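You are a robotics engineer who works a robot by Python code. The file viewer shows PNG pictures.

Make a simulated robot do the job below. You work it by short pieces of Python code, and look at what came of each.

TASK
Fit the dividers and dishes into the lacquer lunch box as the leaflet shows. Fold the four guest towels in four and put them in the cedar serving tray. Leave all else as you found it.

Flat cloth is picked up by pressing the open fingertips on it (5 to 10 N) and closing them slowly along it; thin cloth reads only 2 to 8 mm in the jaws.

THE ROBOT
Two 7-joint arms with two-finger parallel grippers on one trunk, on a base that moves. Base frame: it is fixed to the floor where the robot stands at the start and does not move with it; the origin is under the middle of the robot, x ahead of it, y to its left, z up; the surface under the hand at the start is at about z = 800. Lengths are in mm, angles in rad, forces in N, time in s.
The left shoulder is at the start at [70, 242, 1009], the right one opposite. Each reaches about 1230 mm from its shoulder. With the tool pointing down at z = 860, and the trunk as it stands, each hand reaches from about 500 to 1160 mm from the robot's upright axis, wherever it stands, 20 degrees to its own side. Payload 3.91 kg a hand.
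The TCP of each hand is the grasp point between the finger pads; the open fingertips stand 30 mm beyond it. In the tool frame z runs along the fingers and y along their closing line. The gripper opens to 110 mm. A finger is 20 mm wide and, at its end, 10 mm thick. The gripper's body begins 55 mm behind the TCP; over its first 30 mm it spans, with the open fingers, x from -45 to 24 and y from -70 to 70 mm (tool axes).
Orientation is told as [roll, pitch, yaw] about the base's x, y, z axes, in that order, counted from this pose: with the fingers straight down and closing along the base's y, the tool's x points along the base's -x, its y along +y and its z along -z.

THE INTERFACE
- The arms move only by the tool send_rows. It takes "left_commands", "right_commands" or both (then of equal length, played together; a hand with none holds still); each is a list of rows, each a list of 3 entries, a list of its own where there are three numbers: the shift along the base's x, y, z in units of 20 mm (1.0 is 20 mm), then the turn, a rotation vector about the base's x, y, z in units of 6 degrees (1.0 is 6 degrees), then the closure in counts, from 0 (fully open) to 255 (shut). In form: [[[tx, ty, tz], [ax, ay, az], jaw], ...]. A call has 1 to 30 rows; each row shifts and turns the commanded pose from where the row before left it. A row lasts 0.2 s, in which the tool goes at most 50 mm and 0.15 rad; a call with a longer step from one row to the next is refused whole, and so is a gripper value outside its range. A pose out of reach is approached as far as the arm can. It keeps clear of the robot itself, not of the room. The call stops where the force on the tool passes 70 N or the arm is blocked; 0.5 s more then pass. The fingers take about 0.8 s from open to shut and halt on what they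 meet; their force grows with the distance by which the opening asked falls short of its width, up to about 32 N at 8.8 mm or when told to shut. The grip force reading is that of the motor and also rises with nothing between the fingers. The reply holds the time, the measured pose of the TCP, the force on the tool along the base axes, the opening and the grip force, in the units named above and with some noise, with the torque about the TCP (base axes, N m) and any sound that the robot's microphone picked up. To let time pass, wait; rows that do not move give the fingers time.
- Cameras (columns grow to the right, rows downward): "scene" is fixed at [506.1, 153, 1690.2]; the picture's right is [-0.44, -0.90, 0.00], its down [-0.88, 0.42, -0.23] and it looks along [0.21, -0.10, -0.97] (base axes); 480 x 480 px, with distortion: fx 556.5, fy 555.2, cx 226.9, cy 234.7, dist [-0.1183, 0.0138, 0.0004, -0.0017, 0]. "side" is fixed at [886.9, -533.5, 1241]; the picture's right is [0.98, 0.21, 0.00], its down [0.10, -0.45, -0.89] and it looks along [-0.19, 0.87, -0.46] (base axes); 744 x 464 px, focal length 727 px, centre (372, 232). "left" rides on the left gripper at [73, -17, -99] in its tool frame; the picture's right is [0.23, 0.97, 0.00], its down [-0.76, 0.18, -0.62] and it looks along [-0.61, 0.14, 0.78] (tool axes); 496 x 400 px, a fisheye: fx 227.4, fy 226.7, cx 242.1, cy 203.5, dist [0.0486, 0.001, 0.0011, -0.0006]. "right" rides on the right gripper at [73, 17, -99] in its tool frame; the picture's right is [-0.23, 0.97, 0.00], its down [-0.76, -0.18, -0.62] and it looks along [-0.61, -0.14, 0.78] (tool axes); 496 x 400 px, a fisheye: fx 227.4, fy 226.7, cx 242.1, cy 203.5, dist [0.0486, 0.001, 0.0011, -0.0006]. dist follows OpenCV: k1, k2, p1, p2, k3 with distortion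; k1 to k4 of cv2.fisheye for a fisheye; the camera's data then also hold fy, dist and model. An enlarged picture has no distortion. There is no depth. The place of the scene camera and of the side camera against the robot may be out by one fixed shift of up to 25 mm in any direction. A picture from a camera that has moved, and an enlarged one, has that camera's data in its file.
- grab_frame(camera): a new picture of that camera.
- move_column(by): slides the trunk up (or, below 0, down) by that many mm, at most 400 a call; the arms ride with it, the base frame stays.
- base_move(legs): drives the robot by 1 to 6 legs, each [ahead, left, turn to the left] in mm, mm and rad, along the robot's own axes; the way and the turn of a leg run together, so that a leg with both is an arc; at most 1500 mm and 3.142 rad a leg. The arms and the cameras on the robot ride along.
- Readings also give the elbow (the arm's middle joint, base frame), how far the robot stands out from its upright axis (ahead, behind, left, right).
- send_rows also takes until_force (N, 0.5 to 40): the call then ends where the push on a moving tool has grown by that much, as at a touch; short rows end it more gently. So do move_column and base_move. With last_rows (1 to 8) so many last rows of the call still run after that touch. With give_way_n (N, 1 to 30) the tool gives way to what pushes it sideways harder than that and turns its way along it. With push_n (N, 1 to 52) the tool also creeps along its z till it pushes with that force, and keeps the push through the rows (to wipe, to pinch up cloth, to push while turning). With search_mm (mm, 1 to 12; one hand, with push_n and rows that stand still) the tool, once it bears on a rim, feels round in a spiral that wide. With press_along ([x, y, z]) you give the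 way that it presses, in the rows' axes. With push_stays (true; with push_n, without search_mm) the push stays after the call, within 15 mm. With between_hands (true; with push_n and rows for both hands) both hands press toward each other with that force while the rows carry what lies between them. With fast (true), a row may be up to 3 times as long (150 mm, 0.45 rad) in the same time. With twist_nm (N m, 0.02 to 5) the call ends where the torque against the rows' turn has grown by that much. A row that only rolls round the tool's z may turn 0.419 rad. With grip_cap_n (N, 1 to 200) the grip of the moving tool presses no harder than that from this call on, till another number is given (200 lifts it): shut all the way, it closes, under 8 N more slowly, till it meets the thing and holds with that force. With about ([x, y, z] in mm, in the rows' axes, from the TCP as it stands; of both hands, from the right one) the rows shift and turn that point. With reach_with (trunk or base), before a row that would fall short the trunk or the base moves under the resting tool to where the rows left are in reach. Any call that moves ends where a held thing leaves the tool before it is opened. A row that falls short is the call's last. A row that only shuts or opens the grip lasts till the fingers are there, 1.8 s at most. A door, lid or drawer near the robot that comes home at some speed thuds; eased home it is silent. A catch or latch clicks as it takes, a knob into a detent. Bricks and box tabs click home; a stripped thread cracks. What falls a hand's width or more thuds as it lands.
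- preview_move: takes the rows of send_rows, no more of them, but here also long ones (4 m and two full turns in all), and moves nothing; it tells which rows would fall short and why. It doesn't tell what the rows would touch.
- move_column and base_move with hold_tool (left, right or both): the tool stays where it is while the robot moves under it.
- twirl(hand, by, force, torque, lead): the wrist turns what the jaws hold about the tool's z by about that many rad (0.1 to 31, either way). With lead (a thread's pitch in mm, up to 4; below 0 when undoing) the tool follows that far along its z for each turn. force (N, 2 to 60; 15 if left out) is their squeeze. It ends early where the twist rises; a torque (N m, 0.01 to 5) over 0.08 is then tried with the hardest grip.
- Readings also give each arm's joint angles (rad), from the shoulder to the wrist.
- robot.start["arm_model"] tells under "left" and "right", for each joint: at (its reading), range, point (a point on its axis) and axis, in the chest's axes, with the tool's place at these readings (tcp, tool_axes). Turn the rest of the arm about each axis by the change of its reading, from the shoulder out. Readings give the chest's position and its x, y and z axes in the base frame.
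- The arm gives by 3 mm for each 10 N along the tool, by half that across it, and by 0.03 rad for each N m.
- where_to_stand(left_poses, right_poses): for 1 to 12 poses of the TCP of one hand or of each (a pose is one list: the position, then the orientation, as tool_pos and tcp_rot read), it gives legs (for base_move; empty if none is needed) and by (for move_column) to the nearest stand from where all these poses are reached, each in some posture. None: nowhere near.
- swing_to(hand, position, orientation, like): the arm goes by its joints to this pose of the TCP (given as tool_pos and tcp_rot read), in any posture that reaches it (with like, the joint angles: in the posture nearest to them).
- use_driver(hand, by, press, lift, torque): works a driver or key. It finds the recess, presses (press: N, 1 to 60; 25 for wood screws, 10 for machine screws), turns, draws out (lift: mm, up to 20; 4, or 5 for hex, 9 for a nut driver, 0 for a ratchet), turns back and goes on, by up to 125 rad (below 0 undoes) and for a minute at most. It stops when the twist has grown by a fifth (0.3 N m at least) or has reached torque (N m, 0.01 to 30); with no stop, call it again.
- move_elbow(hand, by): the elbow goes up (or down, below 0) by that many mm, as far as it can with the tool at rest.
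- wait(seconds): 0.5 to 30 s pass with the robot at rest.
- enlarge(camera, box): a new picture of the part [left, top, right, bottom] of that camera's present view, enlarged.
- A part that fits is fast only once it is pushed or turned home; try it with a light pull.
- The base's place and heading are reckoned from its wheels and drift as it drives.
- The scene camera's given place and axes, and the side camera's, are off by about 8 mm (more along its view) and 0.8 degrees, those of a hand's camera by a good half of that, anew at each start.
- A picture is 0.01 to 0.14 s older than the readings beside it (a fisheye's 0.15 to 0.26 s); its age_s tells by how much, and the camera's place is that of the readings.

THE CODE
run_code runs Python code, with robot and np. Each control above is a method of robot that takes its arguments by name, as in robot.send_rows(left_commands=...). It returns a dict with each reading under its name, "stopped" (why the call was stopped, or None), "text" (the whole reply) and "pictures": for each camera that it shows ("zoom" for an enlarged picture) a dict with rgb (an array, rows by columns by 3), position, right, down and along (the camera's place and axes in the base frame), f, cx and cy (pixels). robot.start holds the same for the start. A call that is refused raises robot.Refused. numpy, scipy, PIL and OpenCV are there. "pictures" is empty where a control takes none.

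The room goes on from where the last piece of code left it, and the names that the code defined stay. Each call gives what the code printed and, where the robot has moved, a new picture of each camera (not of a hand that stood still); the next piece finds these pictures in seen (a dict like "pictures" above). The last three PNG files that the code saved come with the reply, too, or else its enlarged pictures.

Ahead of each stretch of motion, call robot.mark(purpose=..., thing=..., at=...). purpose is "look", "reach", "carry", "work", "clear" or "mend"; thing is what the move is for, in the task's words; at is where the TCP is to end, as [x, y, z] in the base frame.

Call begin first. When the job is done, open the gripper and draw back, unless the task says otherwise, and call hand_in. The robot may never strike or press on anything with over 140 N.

Request:
begin()

```text
The code runs in /workdir/runs/start0.
clock: 0.0
left_tool_pos: [662.2, 460.8, 1016.3]
left_tcp_rot: [0.0, 0.003, -0.002]
left_force: [0.0, 0.0, 0.0]
left_torque: [0.0, 0.0, 0.0]
left_width: 110.2
left_grip_force: 0.0
left_joint angles: [2.248, 1.227, -1.981, 1.93, 1.852, -1.71, 0.675]
left_elbow: [247.0, 740.0, 1132.0]
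right_tool_pos: [714.0, -193.2, 1051.8]
right_tcp_rot: [-0.002, 0.0, -0.002]
right_force: [0.0, 0.0, 0.0]
right_torque: [0.0, 0.0, 0.0]
right_width: 110.2
right_grip_force: 0.0
right_joint angles: [2.011, 0.812, -1.672, 1.868, -1.225, 1.688, -2.079]
right_elbow: [433.0, -609.0, 1175.0]
trunk travel left (down, up): [-454.0, 486.0]
robot x, y, heading: [-4.2, -0.3, 0.003]
stands out: [770.0, 270.0, 830.0, 690.0]
chest position: [8.4, 1.5, 1007.9]
chest axes: [[1.0, -0.0001, -0.0083], [0.0001, 1.0, -0.0015], [0.0083, 0.0015, 1.0]]
at 0 s; pictures: scene, right, left, side
```

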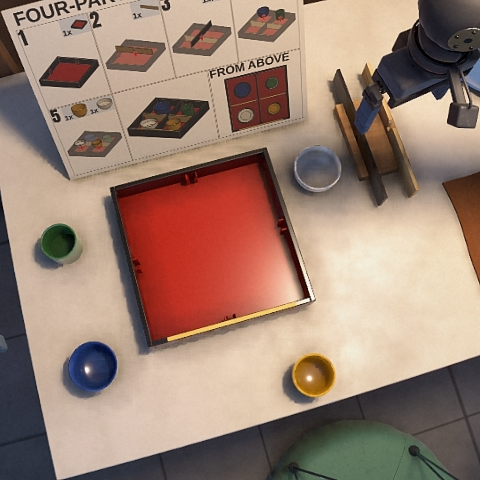

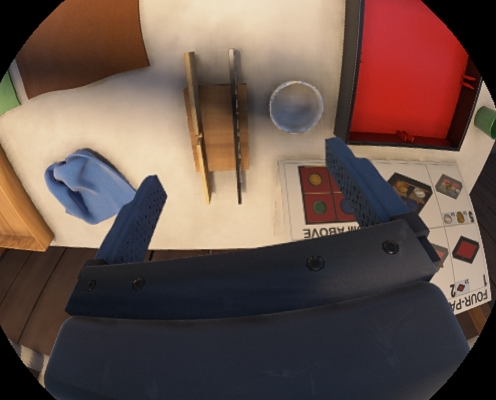

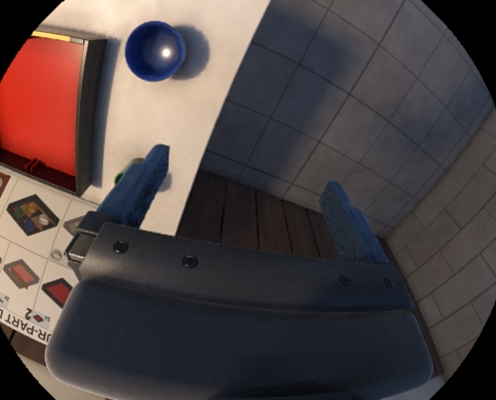

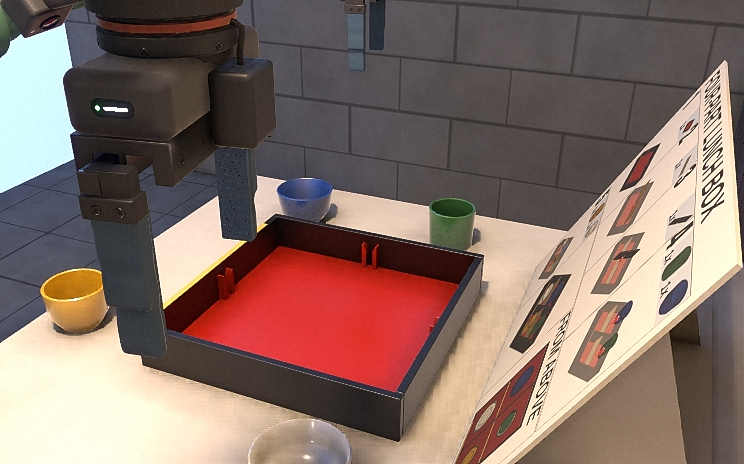

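```python
import cv2, json
from PIL import Image
print(robot.start.keys())
for k,v in robot.start['pictures'].items():
    print(k,{a:(b if a!='rgb' else b.shape) for a,b in v.items()})
r=robot.enlarge(camera='scene',box=[0,0,160,160]); Image.fromarray(r['pictures']['zoom']['rgb']).save('a.png'); print(r['text'])
r=robot.enlarge(camera='scene',box=[150,0,310,160]); Image.fromarray(r['pictures']['zoom']['rgb']).save('b.png')
r=robot.enlarge(camera='scene',box=[300,50,460,210]); Image.fromarray(r['pictures']['zoom']['rgb']).save('c.png')
print({a:(b if a!='rgb' else b.shape) for a,b in r['pictures']['zoom'].items()})
```

```text
dict_keys(['stopped', 'text', 'clock', 'left_tool_pos', 'left_tcp_rot', 'left_force', 'left_torque', 'left_width', 'left_grip_force', 'left_joint angles', 'left_elbow', 'right_tool_pos', 'right_tcp_rot', 'right_force', 'right_torque', 'right_width', 'right_grip_force', 'right_joint angles', 'right_elbow', 'trunk travel left (down, up)', 'robot x, y, heading', 'stands out', 'chest position', 'chest axes', 'pictures', 'arm_model'])
scene {'position': array([ 506.1,  153. , 1690.2]), 'right': array([-0.436, -0.9  ,  0.   ]), 'down': array([-0.875 ,  0.4239, -0.2337]), 'along': array([ 0.2103, -0.1019, -0.9723]), 'f': 556.5, 'cx': 226.9, 'cy': 234.7, 'fy': 555.2, 'dist': array([-0.1183,  0.0138,  0.0004, -0.0017,  0.    ]), 'model': 'radial', 'age_s': 0.063, 'rgb': (480, 480, 3)}
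right {'position': array([ 641.1, -176.3, 1149.6]), 'right': array([ 2.290e-01,  9.734e-01, -3.000e-04]), 'down': array([ 0.7627, -0.1792,  0.6214]), 'along': array([ 0.6048, -0.1425, -0.7835]), 'f': 227.4, 'cx': 242.1, 'cy': 203.5, 'fy': 226.7, 'dist': array([ 0.0486,  0.001 ,  0.0011, -0.0006]), 'model': 'fisheye', 'age_s': 0.208, 'rgb': (400, 496, 3)}
left {'position': array([ 588.6,  443.4, 1115.3]), 'right': array([-0.2249,  0.9744,  0.0026]), 'down': array([0.7651, 0.175 , 0.6197]), 'along': array([ 0.6033,  0.1413, -0.7848]), 'f': 227.4, 'cx': 242.1, 'cy': 203.5, 'fy': 226.7, 'dist': array([ 0.0486,  0.001 ,  0.0011, -0.0006]), 'model': 'fisheye', 'age_s': 0.233, 'rgb': (400, 496, 3)}
side {'position': array([ 886.9, -533.5, 1241. ]), 'right': array([0.9771, 0.2127, 0.    ]), 'down': array([ 0.0973, -0.447 , -0.8892]), 'along': array([-0.1892,  0.8689, -0.4575]), 'f': 726.9, 'cx': 372.0, 'cy': 232.0, 'age_s': 0.095, 'rgb': (464, 744, 3)}
2.82 times; it has an f, cx and cy of its own
{'position': array([ 506.1,  153. , 1690.2]), 'right': array([-0.436, -0.9  ,  0.   ]), 'down': array([-0.875 ,  0.4239, -0.2337]), 'along': array([ 0.2103, -0.1019, -0.9723]), 'f': 1580.1, 'cx': -208.3, 'cy': 548.2, 'age_s': 0.063, 'rgb': (480, 480, 3)}
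at 0 s; pictures: a.png, b.png, c.png
```

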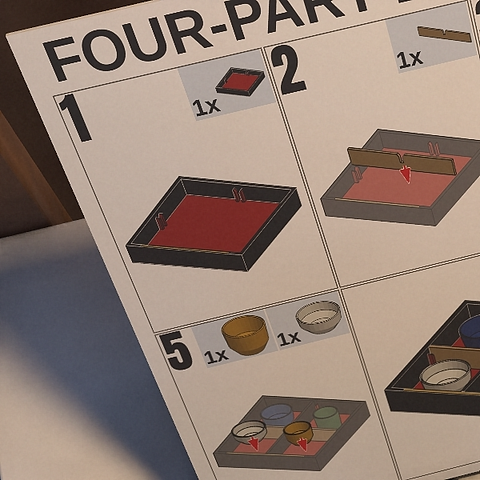

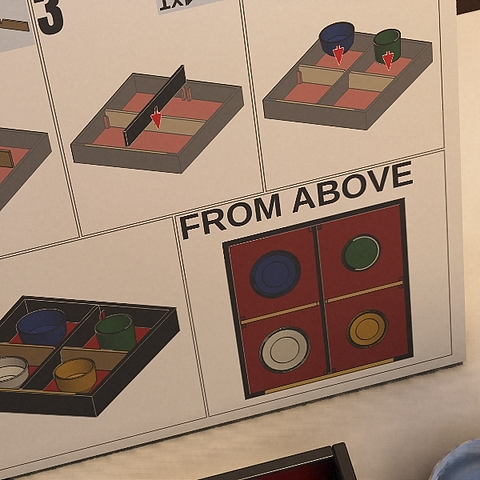

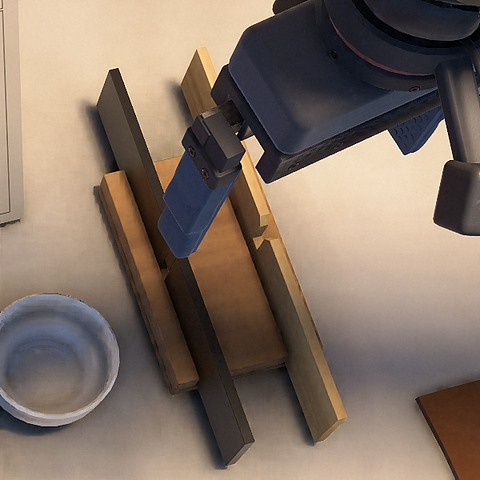

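```python
def zoom(cam,box,name=None):
    r=robot.enlarge(camera=cam,box=[int(b) for b in box]); p=r['pictures']['zoom']
    if name: Image.fromarray(p['rgb']).save(name)
    return p
zoom('scene',[205,55,295,145],'a.png')
zoom('side',[440,50,744,400],'b.png')
zoom('scene',[100,135,325,360],'c.png')
```

```text
at 0 s; pictures: a.png, b.png, c.png
```

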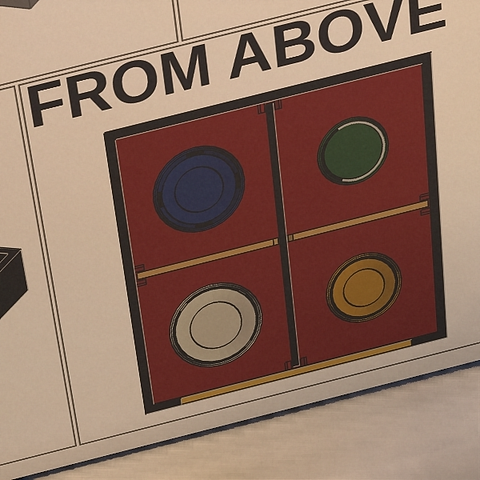

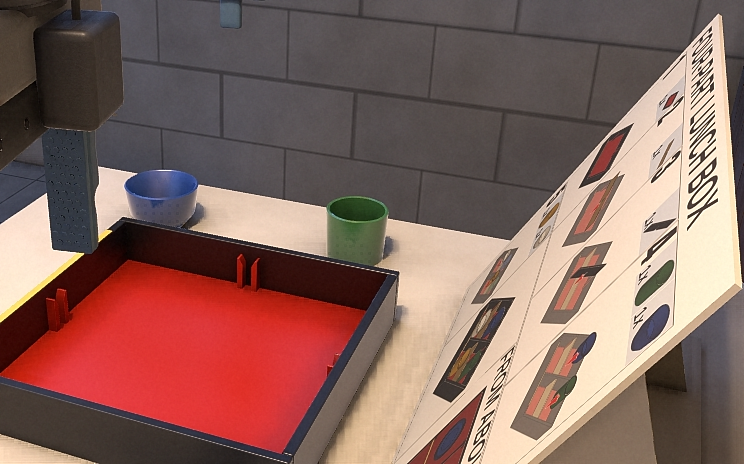

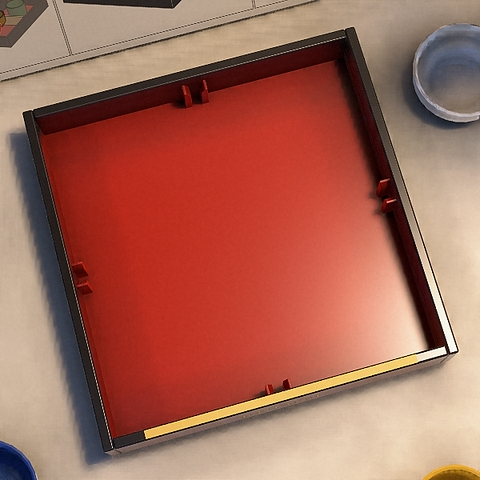

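```python
zoom('right',[150,30,340,220],'a.png')
zoom('right',[0,0,200,260],'b.png')
zoom('side',[130,200,500,460],'c.png')
```

```text
at 0 s; pictures: a.png, b.png, c.png
```

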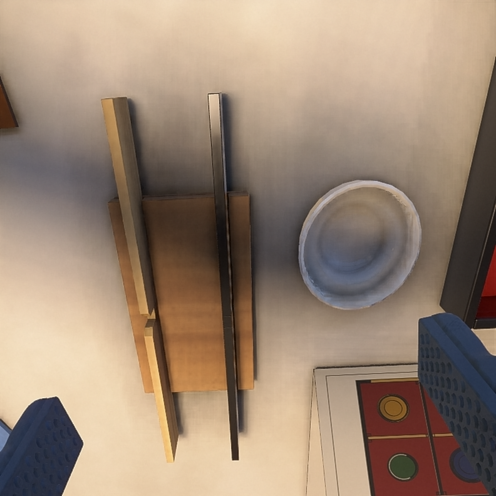

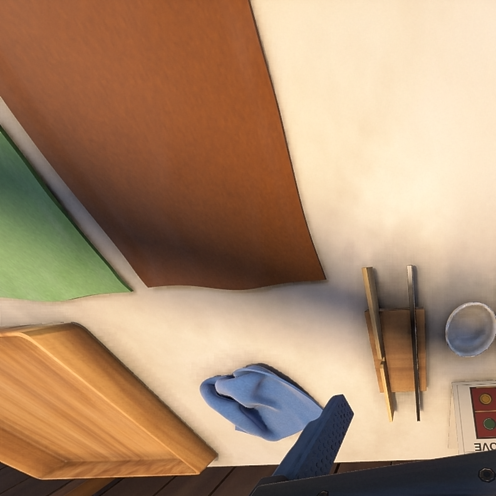

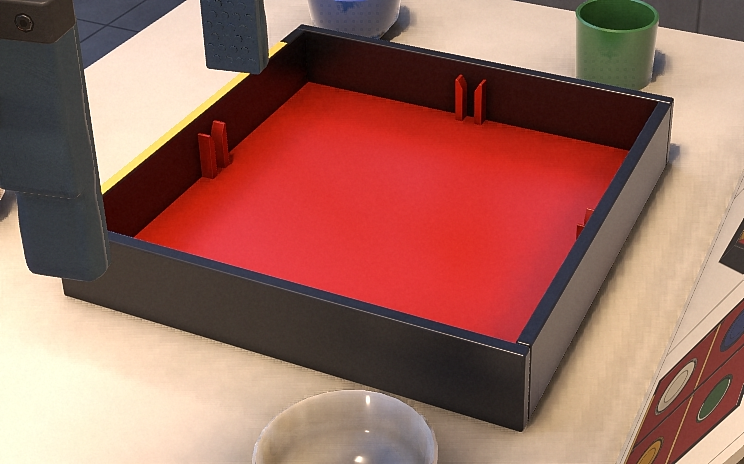

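```python
from scipy.spatial.transform import Rotation as Rot
from scipy.optimize import least_squares
def camR(p): return np.array([p['right'],p['down'],p['along']],float)
def proj(p,P):
    P=np.atleast_2d(np.array(P,float)); c=(P-p['position'])@camR(p).T
    fx=p['f']; fy=p.get('fy',fx); m=p.get('model')
    if m=='fisheye':
        r=np.hypot(c[:,0],c[:,1]); th=np.arctan2(r,c[:,2]); k=p['dist']
        td=th*(1+k[0]*th**2+k[1]*th**4+k[2]*th**6+k[3]*th**8); s=td/np.maximum(r,1e-9)
        x=c[:,0]*s;y=c[:,1]*s
    else:
        x=c[:,0]/c[:,2];y=c[:,1]/c[:,2]
        if m=='radial':
            k1,k2,p1,p2,k3=p['dist']; r2=x*x+y*y; d=1+k1*r2+k2*r2**2+k3*r2**3
            x,y=x*d+2*p1*x*y+p2*(r2+2*x*x), y*d+p1*(r2+2*y*y)+2*p2*x*y
    return np.stack([fx*x+p['cx'],fy*y+p['cy']],1)
def ray(p,uv):
    uv=np.array(uv,float).reshape(-1,1,2); fx=p['f']; fy=p.get('fy',fx); m=p.get('model')
    K=np.array([[fx,0,p['cx']],[0,fy,p['cy']],[0,0,1]])
    if m=='fisheye':
        x=(uv[:,0,0]-p['cx'])/fx;y=(uv[:,0,1]-p['cy'])/fy; td=np.hypot(x,y); th=td.copy(); k=p['dist']
        for i in range(20): th=td/(1+k[0]*th**2+k[1]*th**4+k[2]*th**6+k[3]*th**8)
        s=np.sin(th)/np.maximum(td,1e-9); c=np.stack([x*s,y*s,np.cos(th)],1)
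    else:
        if m=='radial': n=cv2.undistortPointsIter(uv,K,np.array(p['dist']),None,None,(3,50,1e-9))[:,0]
        else: n=np.stack([(uv[:,0,0]-p['cx'])/fx,(uv[:,0,1]-p['cy'])/fy],1)
        c=np.c_[n,np.ones(len(n))]
    d=c@camR(p); return d/np.linalg.norm(d,axis=1,keepdims=True)
def onz(p,uv,z):
    d=ray(p,uv); t=(z-p['position'][2])/d[:,2]; o=p['position']+d*t[:,None]
    return o[0] if np.array(uv).ndim==1 else o
def tri(*obs):
    A=np.zeros((3,3));b=np.zeros(3);L=[]
    for p,uv in obs:
        d=ray(p,uv)[0];M=np.eye(3)-np.outer(d,d);A+=M;b+=M@p['position'];L.append((M,p['position']))
    X=np.linalg.solve(A,b); return X,[round(float(np.linalg.norm(M@(X-o))),1) for M,o in L]
def ortho(p,x0,x1,y0,y1,z,s=1.0,name=None,grid=50):
    xs=np.arange(x1,x0,-1/s); ys=np.arange(y1,y0,-1/s)
    X,Y=np.meshgrid(xs,ys,indexing='ij'); P=np.stack([X.ravel(),Y.ravel(),np.full(X.size,z)],1)
    uv=proj(p,P).reshape(X.shape+(2,)).astype(np.float32)
    front=(((P-p['position'])@p['along'])>5).reshape(X.shape)
    im=cv2.remap(p['rgb'],uv[...,0],uv[...,1],cv2.INTER_CUBIC); im[~front]=0
    out=im.copy()
    if grid:
        ov=out.copy()
        for x in range(int(np.ceil(x0/grid)*grid),int(x1),grid):
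            r=int(round((x1-x)*s)); cv2.line(ov,(0,r),(im.shape[1],r),(0,255,255),1); cv2.putText(out,str(x),(2,r-2),0,0.4,(255,0,255),1);cv2.putText(ov,str(x),(2,r-2),0,0.4,(255,0,255),1)
        for y in range(int(np.ceil(y0/grid)*grid),int(y1),grid):
            c=int(round((y1-y)*s)); cv2.line(ov,(c,0),(c,im.shape[0]),(0,255,255),1); cv2.putText(out,str(y),(c+2,12),0,0.4,(255,0,255),1);cv2.putText(ov,str(y),(c+2,12),0,0.4,(255,0,255),1)
        out=cv2.addWeighted(ov,0.3,out,0.7,0)
    if name: Image.fromarray(out).save(name)
    return im
np.set_printoptions(precision=2,suppress=True,linewidth=150)
S0=robot.start['pictures']
ortho(S0['scene'],300,1150,-450,550,800,1,'a.png')
ortho(S0['right'],300,1150,-1200,300,800,0.8,'b.png',100)
ortho(S0['left'],300,1150,-200,700,800,1,'c.png',50);
```

```text
at 0 s; pictures: a.png, b.png, c.png
```

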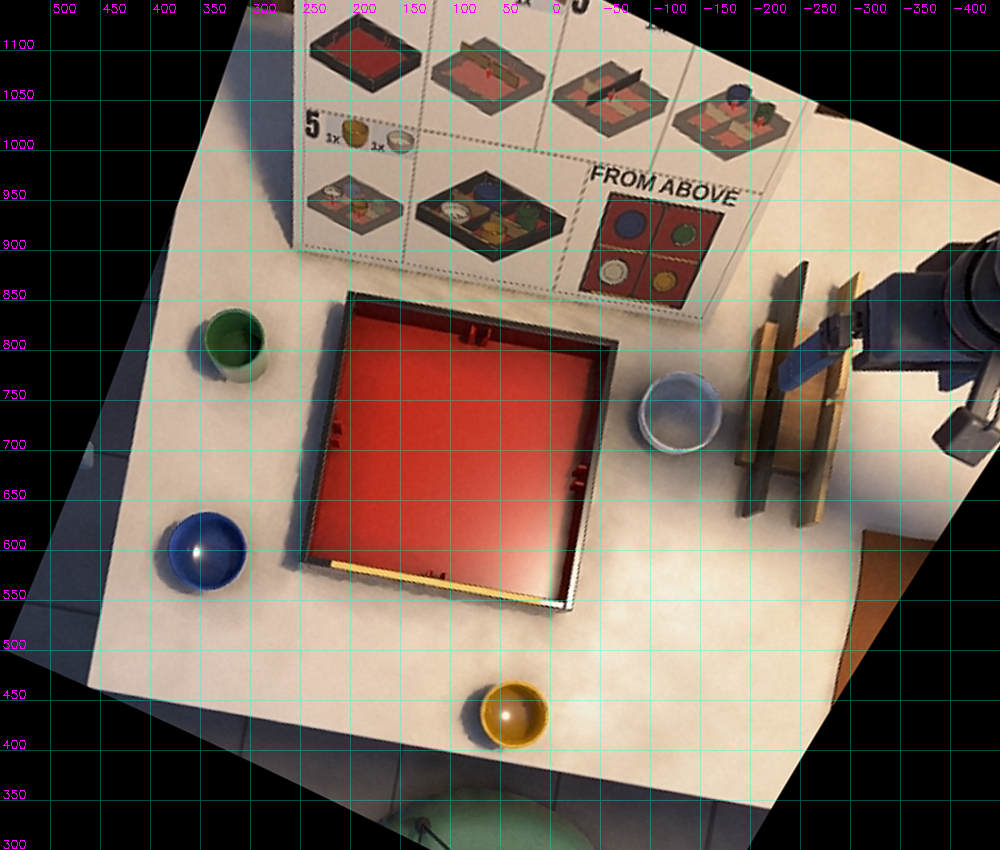

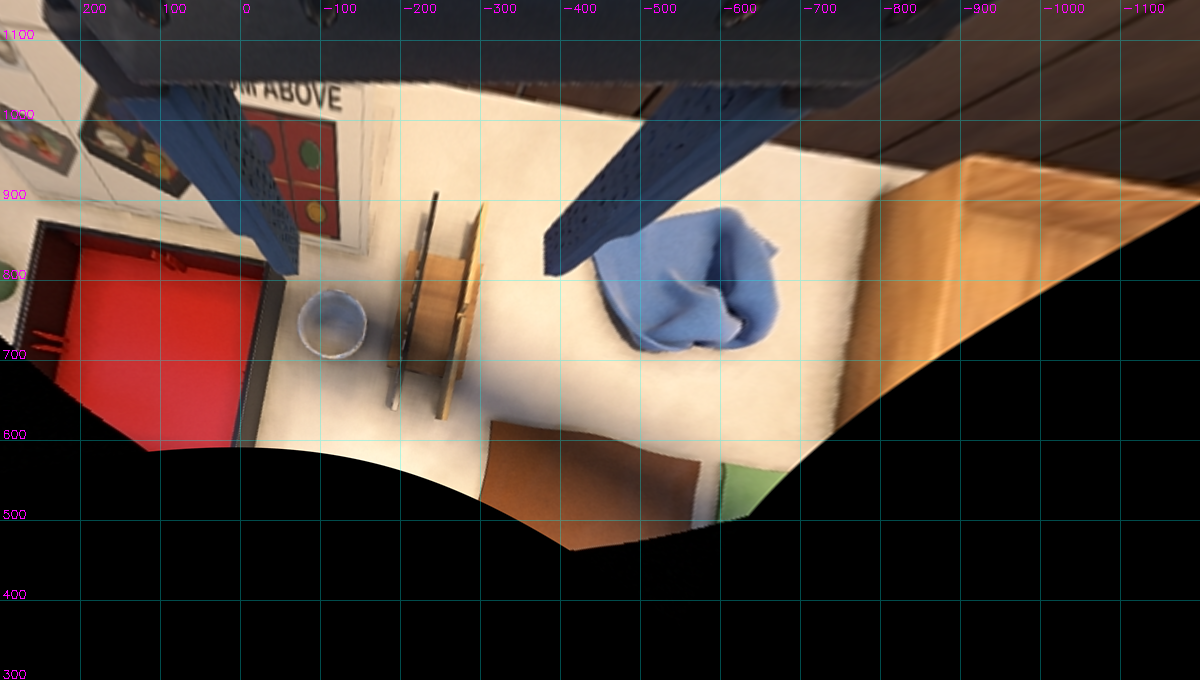

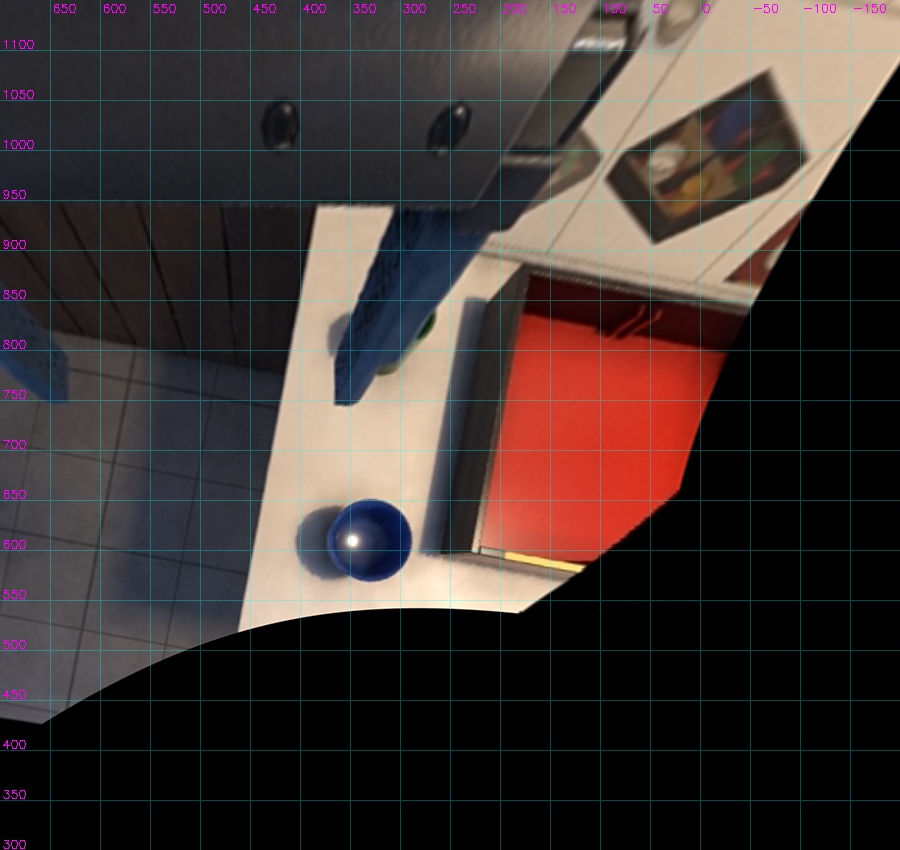

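```python
def mosaic(ps,name,cols=2,grid=True):
    ims=[]
    for p in ps:
        im=p['rgb'].copy()
        if grid:
            for t in range(0,max(im.shape[:2]),50):
                cv2.line(im,(t,0),(t,6),(0,255,255),1); cv2.line(im,(0,t),(6,t),(0,255,255),1)
        ims.append(im)
    h=max(i.shape[0] for i in ims);w=max(i.shape[1] for i in ims); rows=(len(ims)+cols-1)//cols
    out=np.zeros((rows*h,cols*w,3),np.uint8)
    for k,i in enumerate(ims): out[(k//cols)*h:(k//cols)*h+i.shape[0],(k%cols)*w:(k%cols)*w+i.shape[1]]=i
    Image.fromarray(out).save(name)
def zat(cam,uv,half=40):
    W,H={'scene':(480,480),'side':(744,464),'left':(496,400),'right':(496,400)}[cam]
    u=min(max(uv[0],half),W-half); v=min(max(uv[1],half),H-half)
    return zoom(cam,[u-half,v-half,u+half,v+half])
Z1=[zat('scene',uv) for uv in [(125,190),(260,165),(150,330),(300,295)]]
mosaic(Z1,'a.png')
Z2=[zat('scene',uv) for uv in [(190,178),(283,224),(137,265),(230,318)]]
mosaic(Z2,'b.png')
Z3=[zat('side',uv,40) for uv in [(280,225),(465,265),(400,410),(370,255)]]
mosaic(Z3,'c.png')
print([z['rgb'].shape for z in Z1+Z2+Z3])
```

```text
[(480, 480, 3), (480, 480, 3), (480, 480, 3), (480, 480, 3), (480, 480, 3), (480, 480, 3), (480, 480, 3), (480, 480, 3), (464, 744, 3), (464, 744, 3), (464, 744, 3), (464, 744, 3)]
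at 0 s; pictures: a.png, b.png, c.png
```

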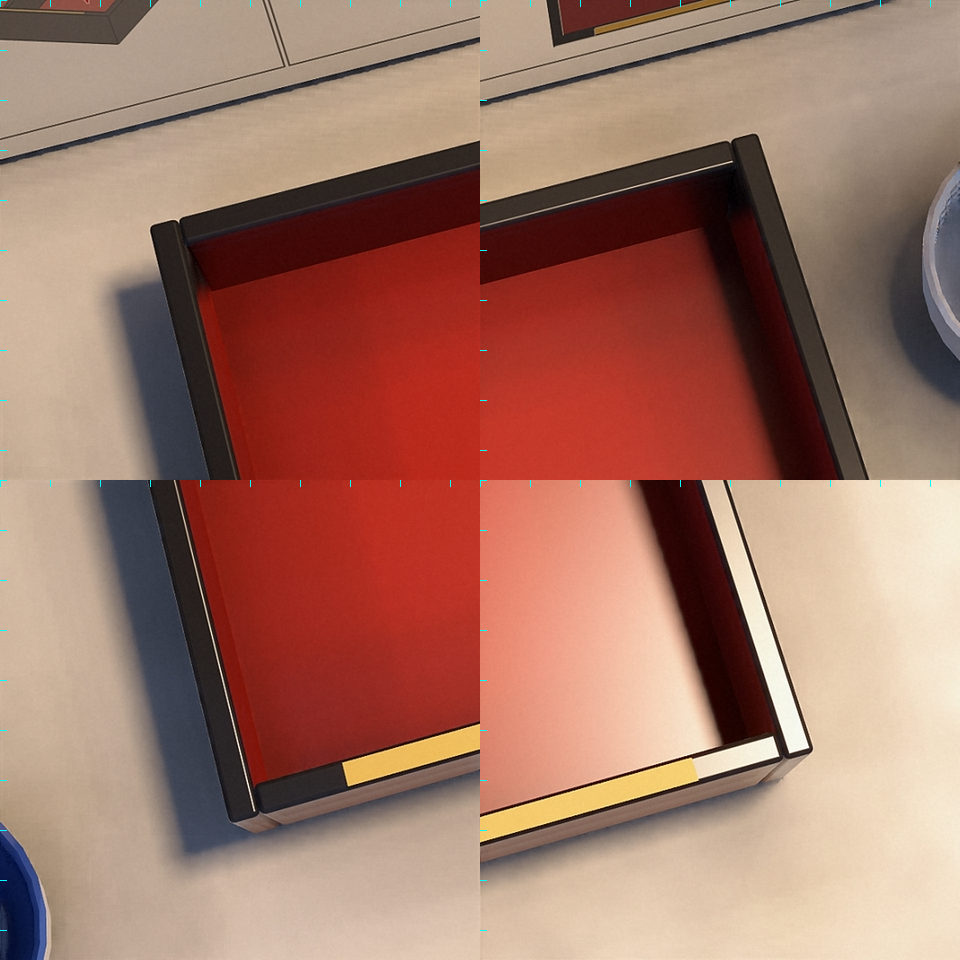

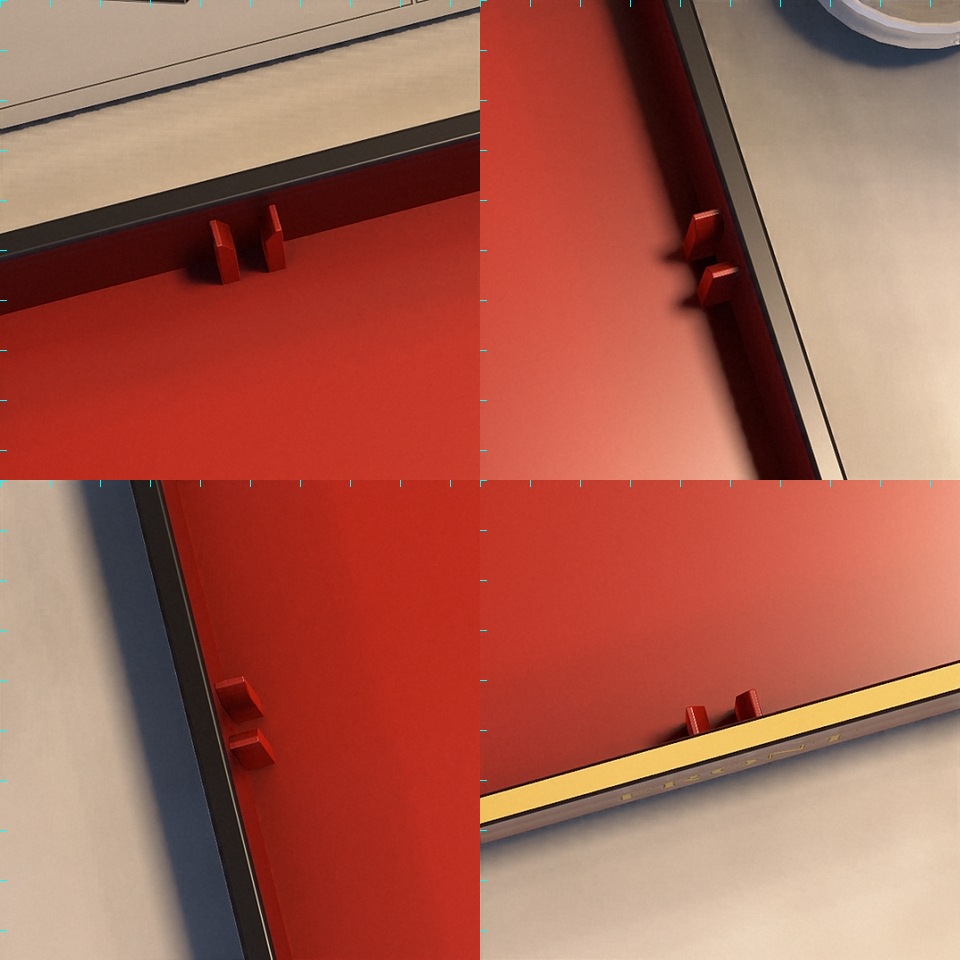

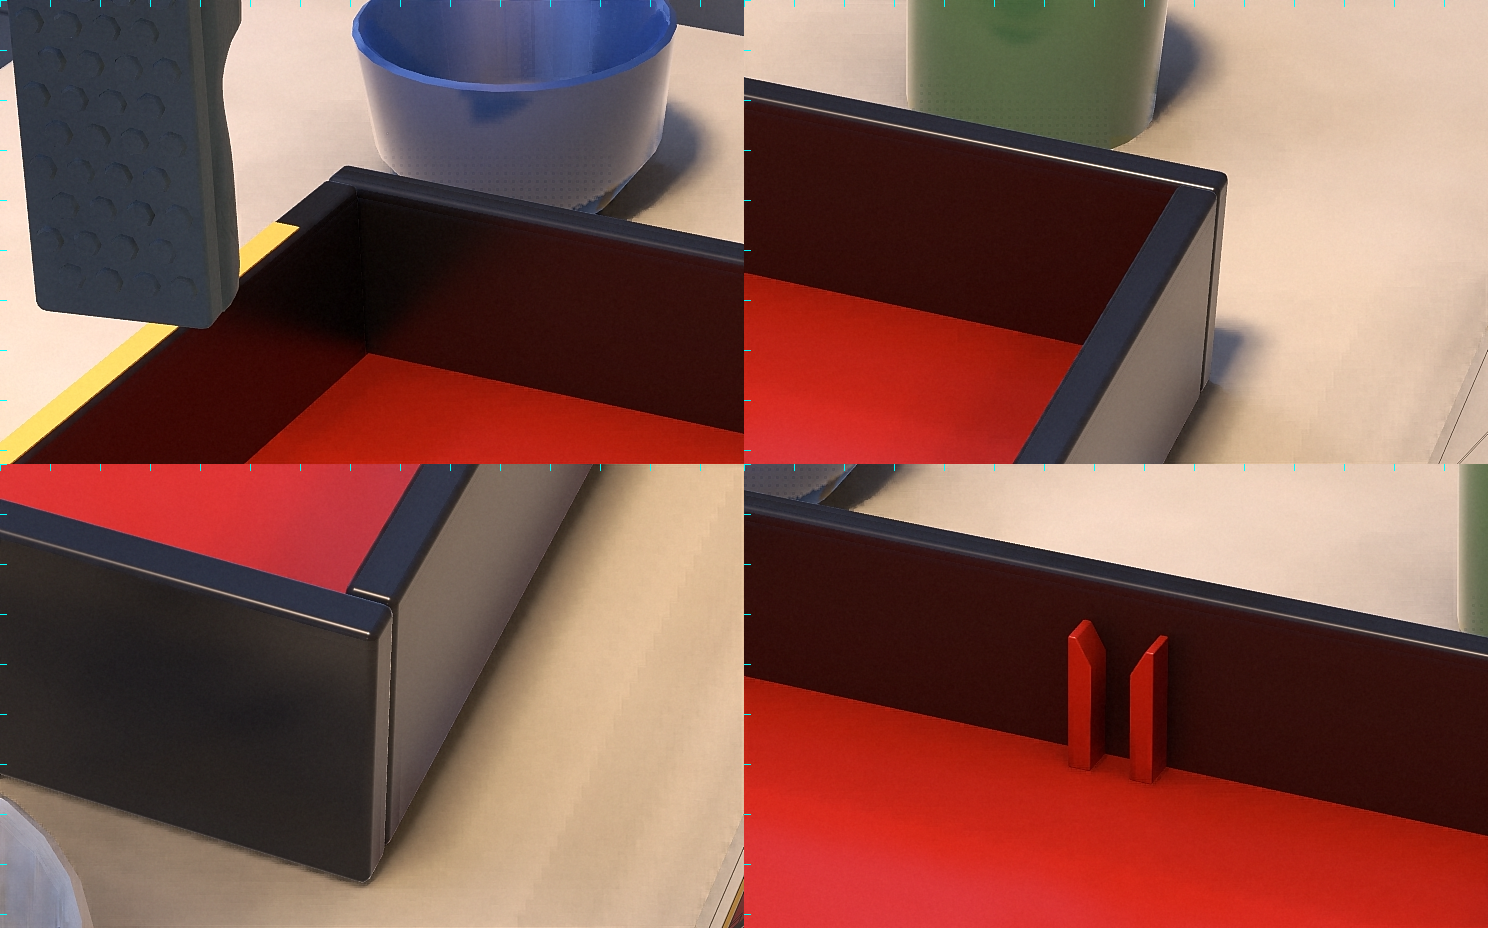

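```python
print('BL',tri((Z1[0],(150,225)),(Z3[1],(484,173))))
print('BR',tri((Z1[1],(278,133)),(Z3[2],(376,170))))
print('FL',tri((Z1[2],(229,343)),(Z3[0],(345,165))))
print('ribL1',tri((Z2[2],(243,198)),(Z3[3],(410,187))))
Z4=[zat('right',uv,45) for uv in [(345,125),(460,120),(215,80),(220,175)]]
mosaic(Z4,'a.png')
Z5=[zat('left',uv,45) for uv in [(80,50),(60,170),(155,50)]]
mosaic(Z5,'b.png')
Z6=[zat('scene',uv,40) for uv in [(355,85),(395,185),(318,168),(375,135)]]
mosaic(Z6,'c.png')
print([z['rgb'].shape for z in Z4+Z5])
```

```text
BL (array([851.83, 201.56, 835.79]), [6.5, 6.5])
BR (array([803.04, -59.53, 832.86]), [5.5, 5.5])
FL (array([587.49, 248.97, 840.4 ]), [3.8, 3.8])
ribL1 (array([725.38, 208.67, 828.13]), [5.5, 5.5])
[(496, 496, 3), (496, 496, 3), (496, 496, 3), (496, 496, 3), (496, 496, 3), (496, 496, 3), (496, 496, 3)]
at 0 s; pictures: a.png, b.png, c.png
```

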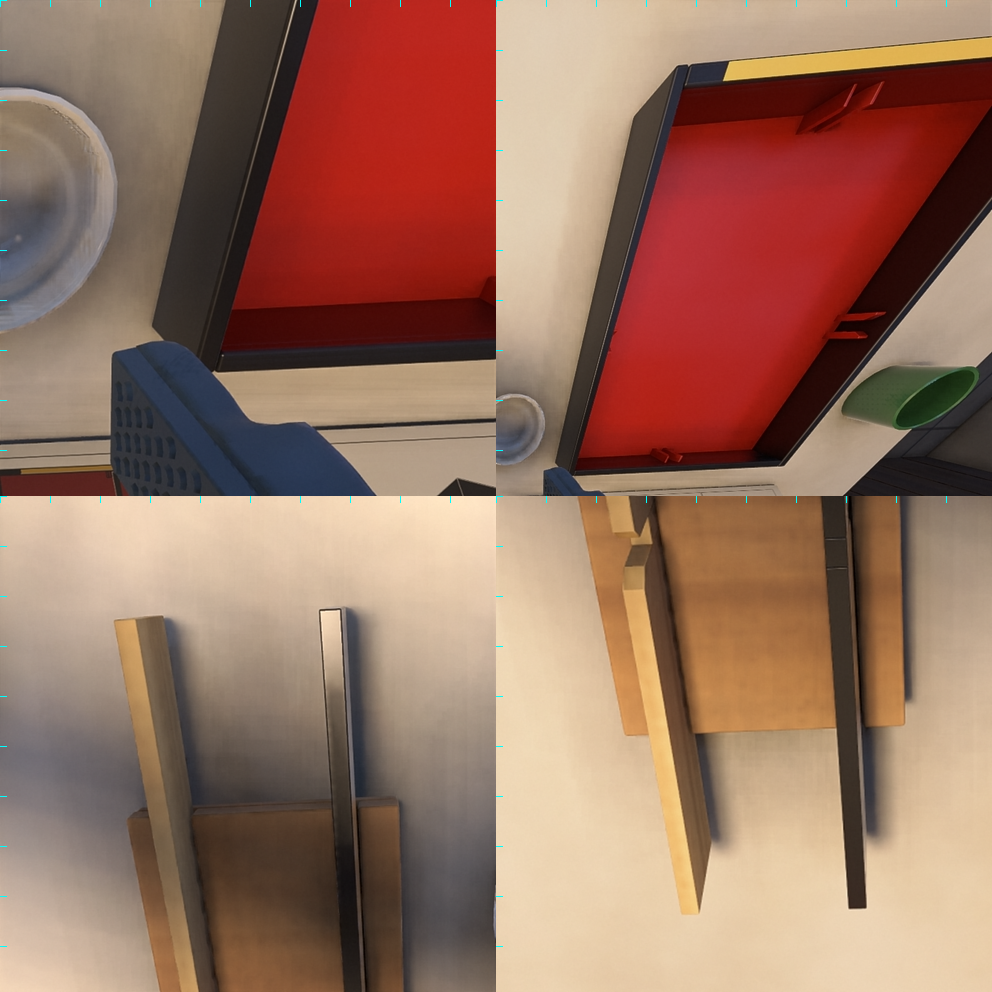

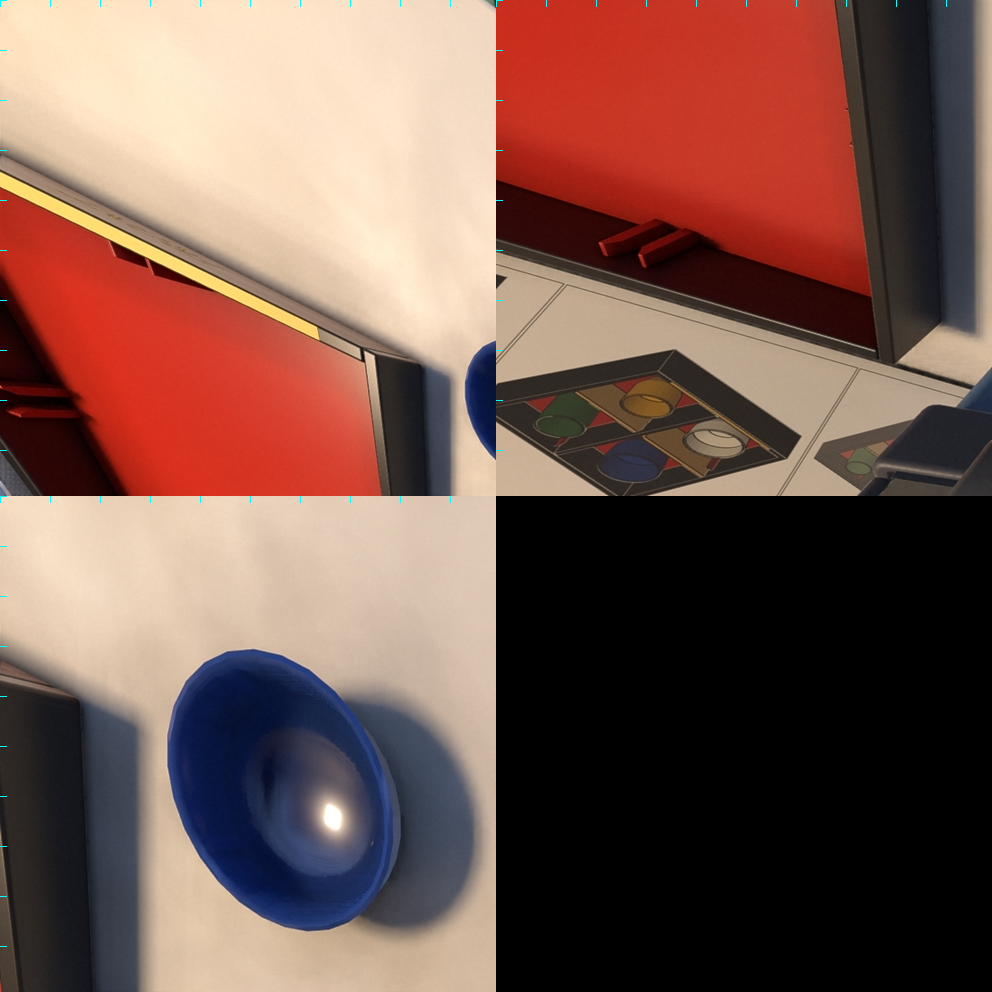

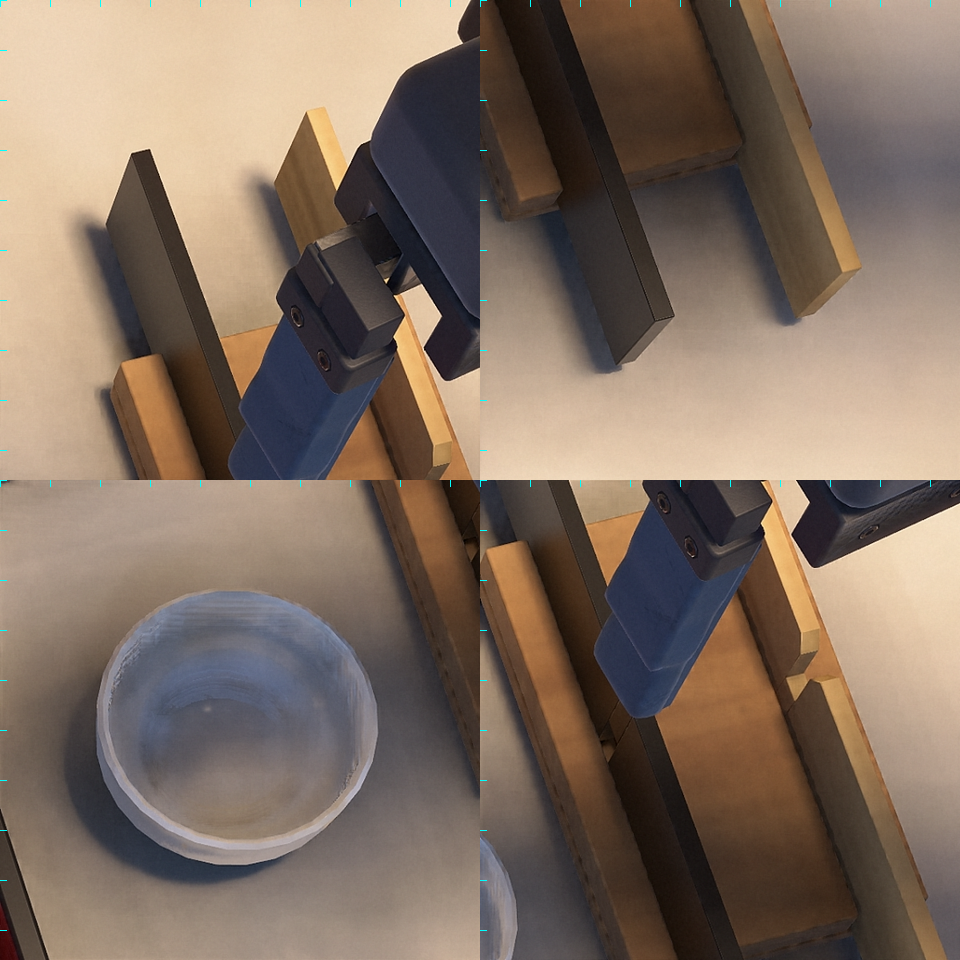

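```python
for z in Z4: print(z['along'],z['f'],z['cx'],z['cy'])
Z7=[zat('right',(152,190),30),zat('right',(338,155),30),zat('left',(155,160),30),zat('left',(335,195),30)]
mosaic(Z7,'a.png')
Z8=[zat('side',(142,330),40),zat('side',(238,215),40),zat('side',(365,45),40),zat('side',(225,285),40)]
mosaic(Z8,'b.png')
print(robot.start['arm_model']['right'])
```

```text
[ 0.6  -0.14 -0.78] 882.3 -230.5 619.1
[ 0.6  -0.14 -0.78] 255.3 -51.8 547.4
[ 0.6  -0.14 -0.78] 887.5 379.8 814.5
[ 0.6  -0.14 -0.78] 1186.4 371.5 407.1
{'at': [2.00992, 0.81158, -1.67133, 1.86733, -1.22452, 1.68773, -2.07939], 'range': [[-1.15192, 2.96706], [-0.40143, 2.56563], [-2.56563, 2.56563], [0.03491, 2.51327], [-2.86234, 2.86234], [-2.00713, 2.00713], [-3.00197, 3.00197]], 'point': [[61.6, -157.4, 1.0], [61.6, -244.1, 0.9], [162.3, -361.8, 49.0], [423.0, -611.1, 169.6], [529.6, -491.0, 202.8], [693.4, -196.8, 245.7], [694.3, -196.6, 190.7]], 'axis': [[0.0, -1.0, -0.0015], [0.4327, 0.0014, -0.9015], [0.6206, -0.7258, 0.2968], [-0.3649, 0.0677, 0.9286], [0.4824, 0.8668, 0.1264], [-0.8729, 0.4877, -0.0131], [0.0162, 0.0021, -0.9999]], 'slides': [False, False, False, False, False, False, False], 'tcp': [696.4, -196.4, 55.7], 'tool_axes': [[-0.9999, 0.0009, -0.0162], [0.0008, 1.0, 0.0022], [0.0162, 0.0021, -0.9999]]}
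at 0 s; pictures: a.png, b.png
```

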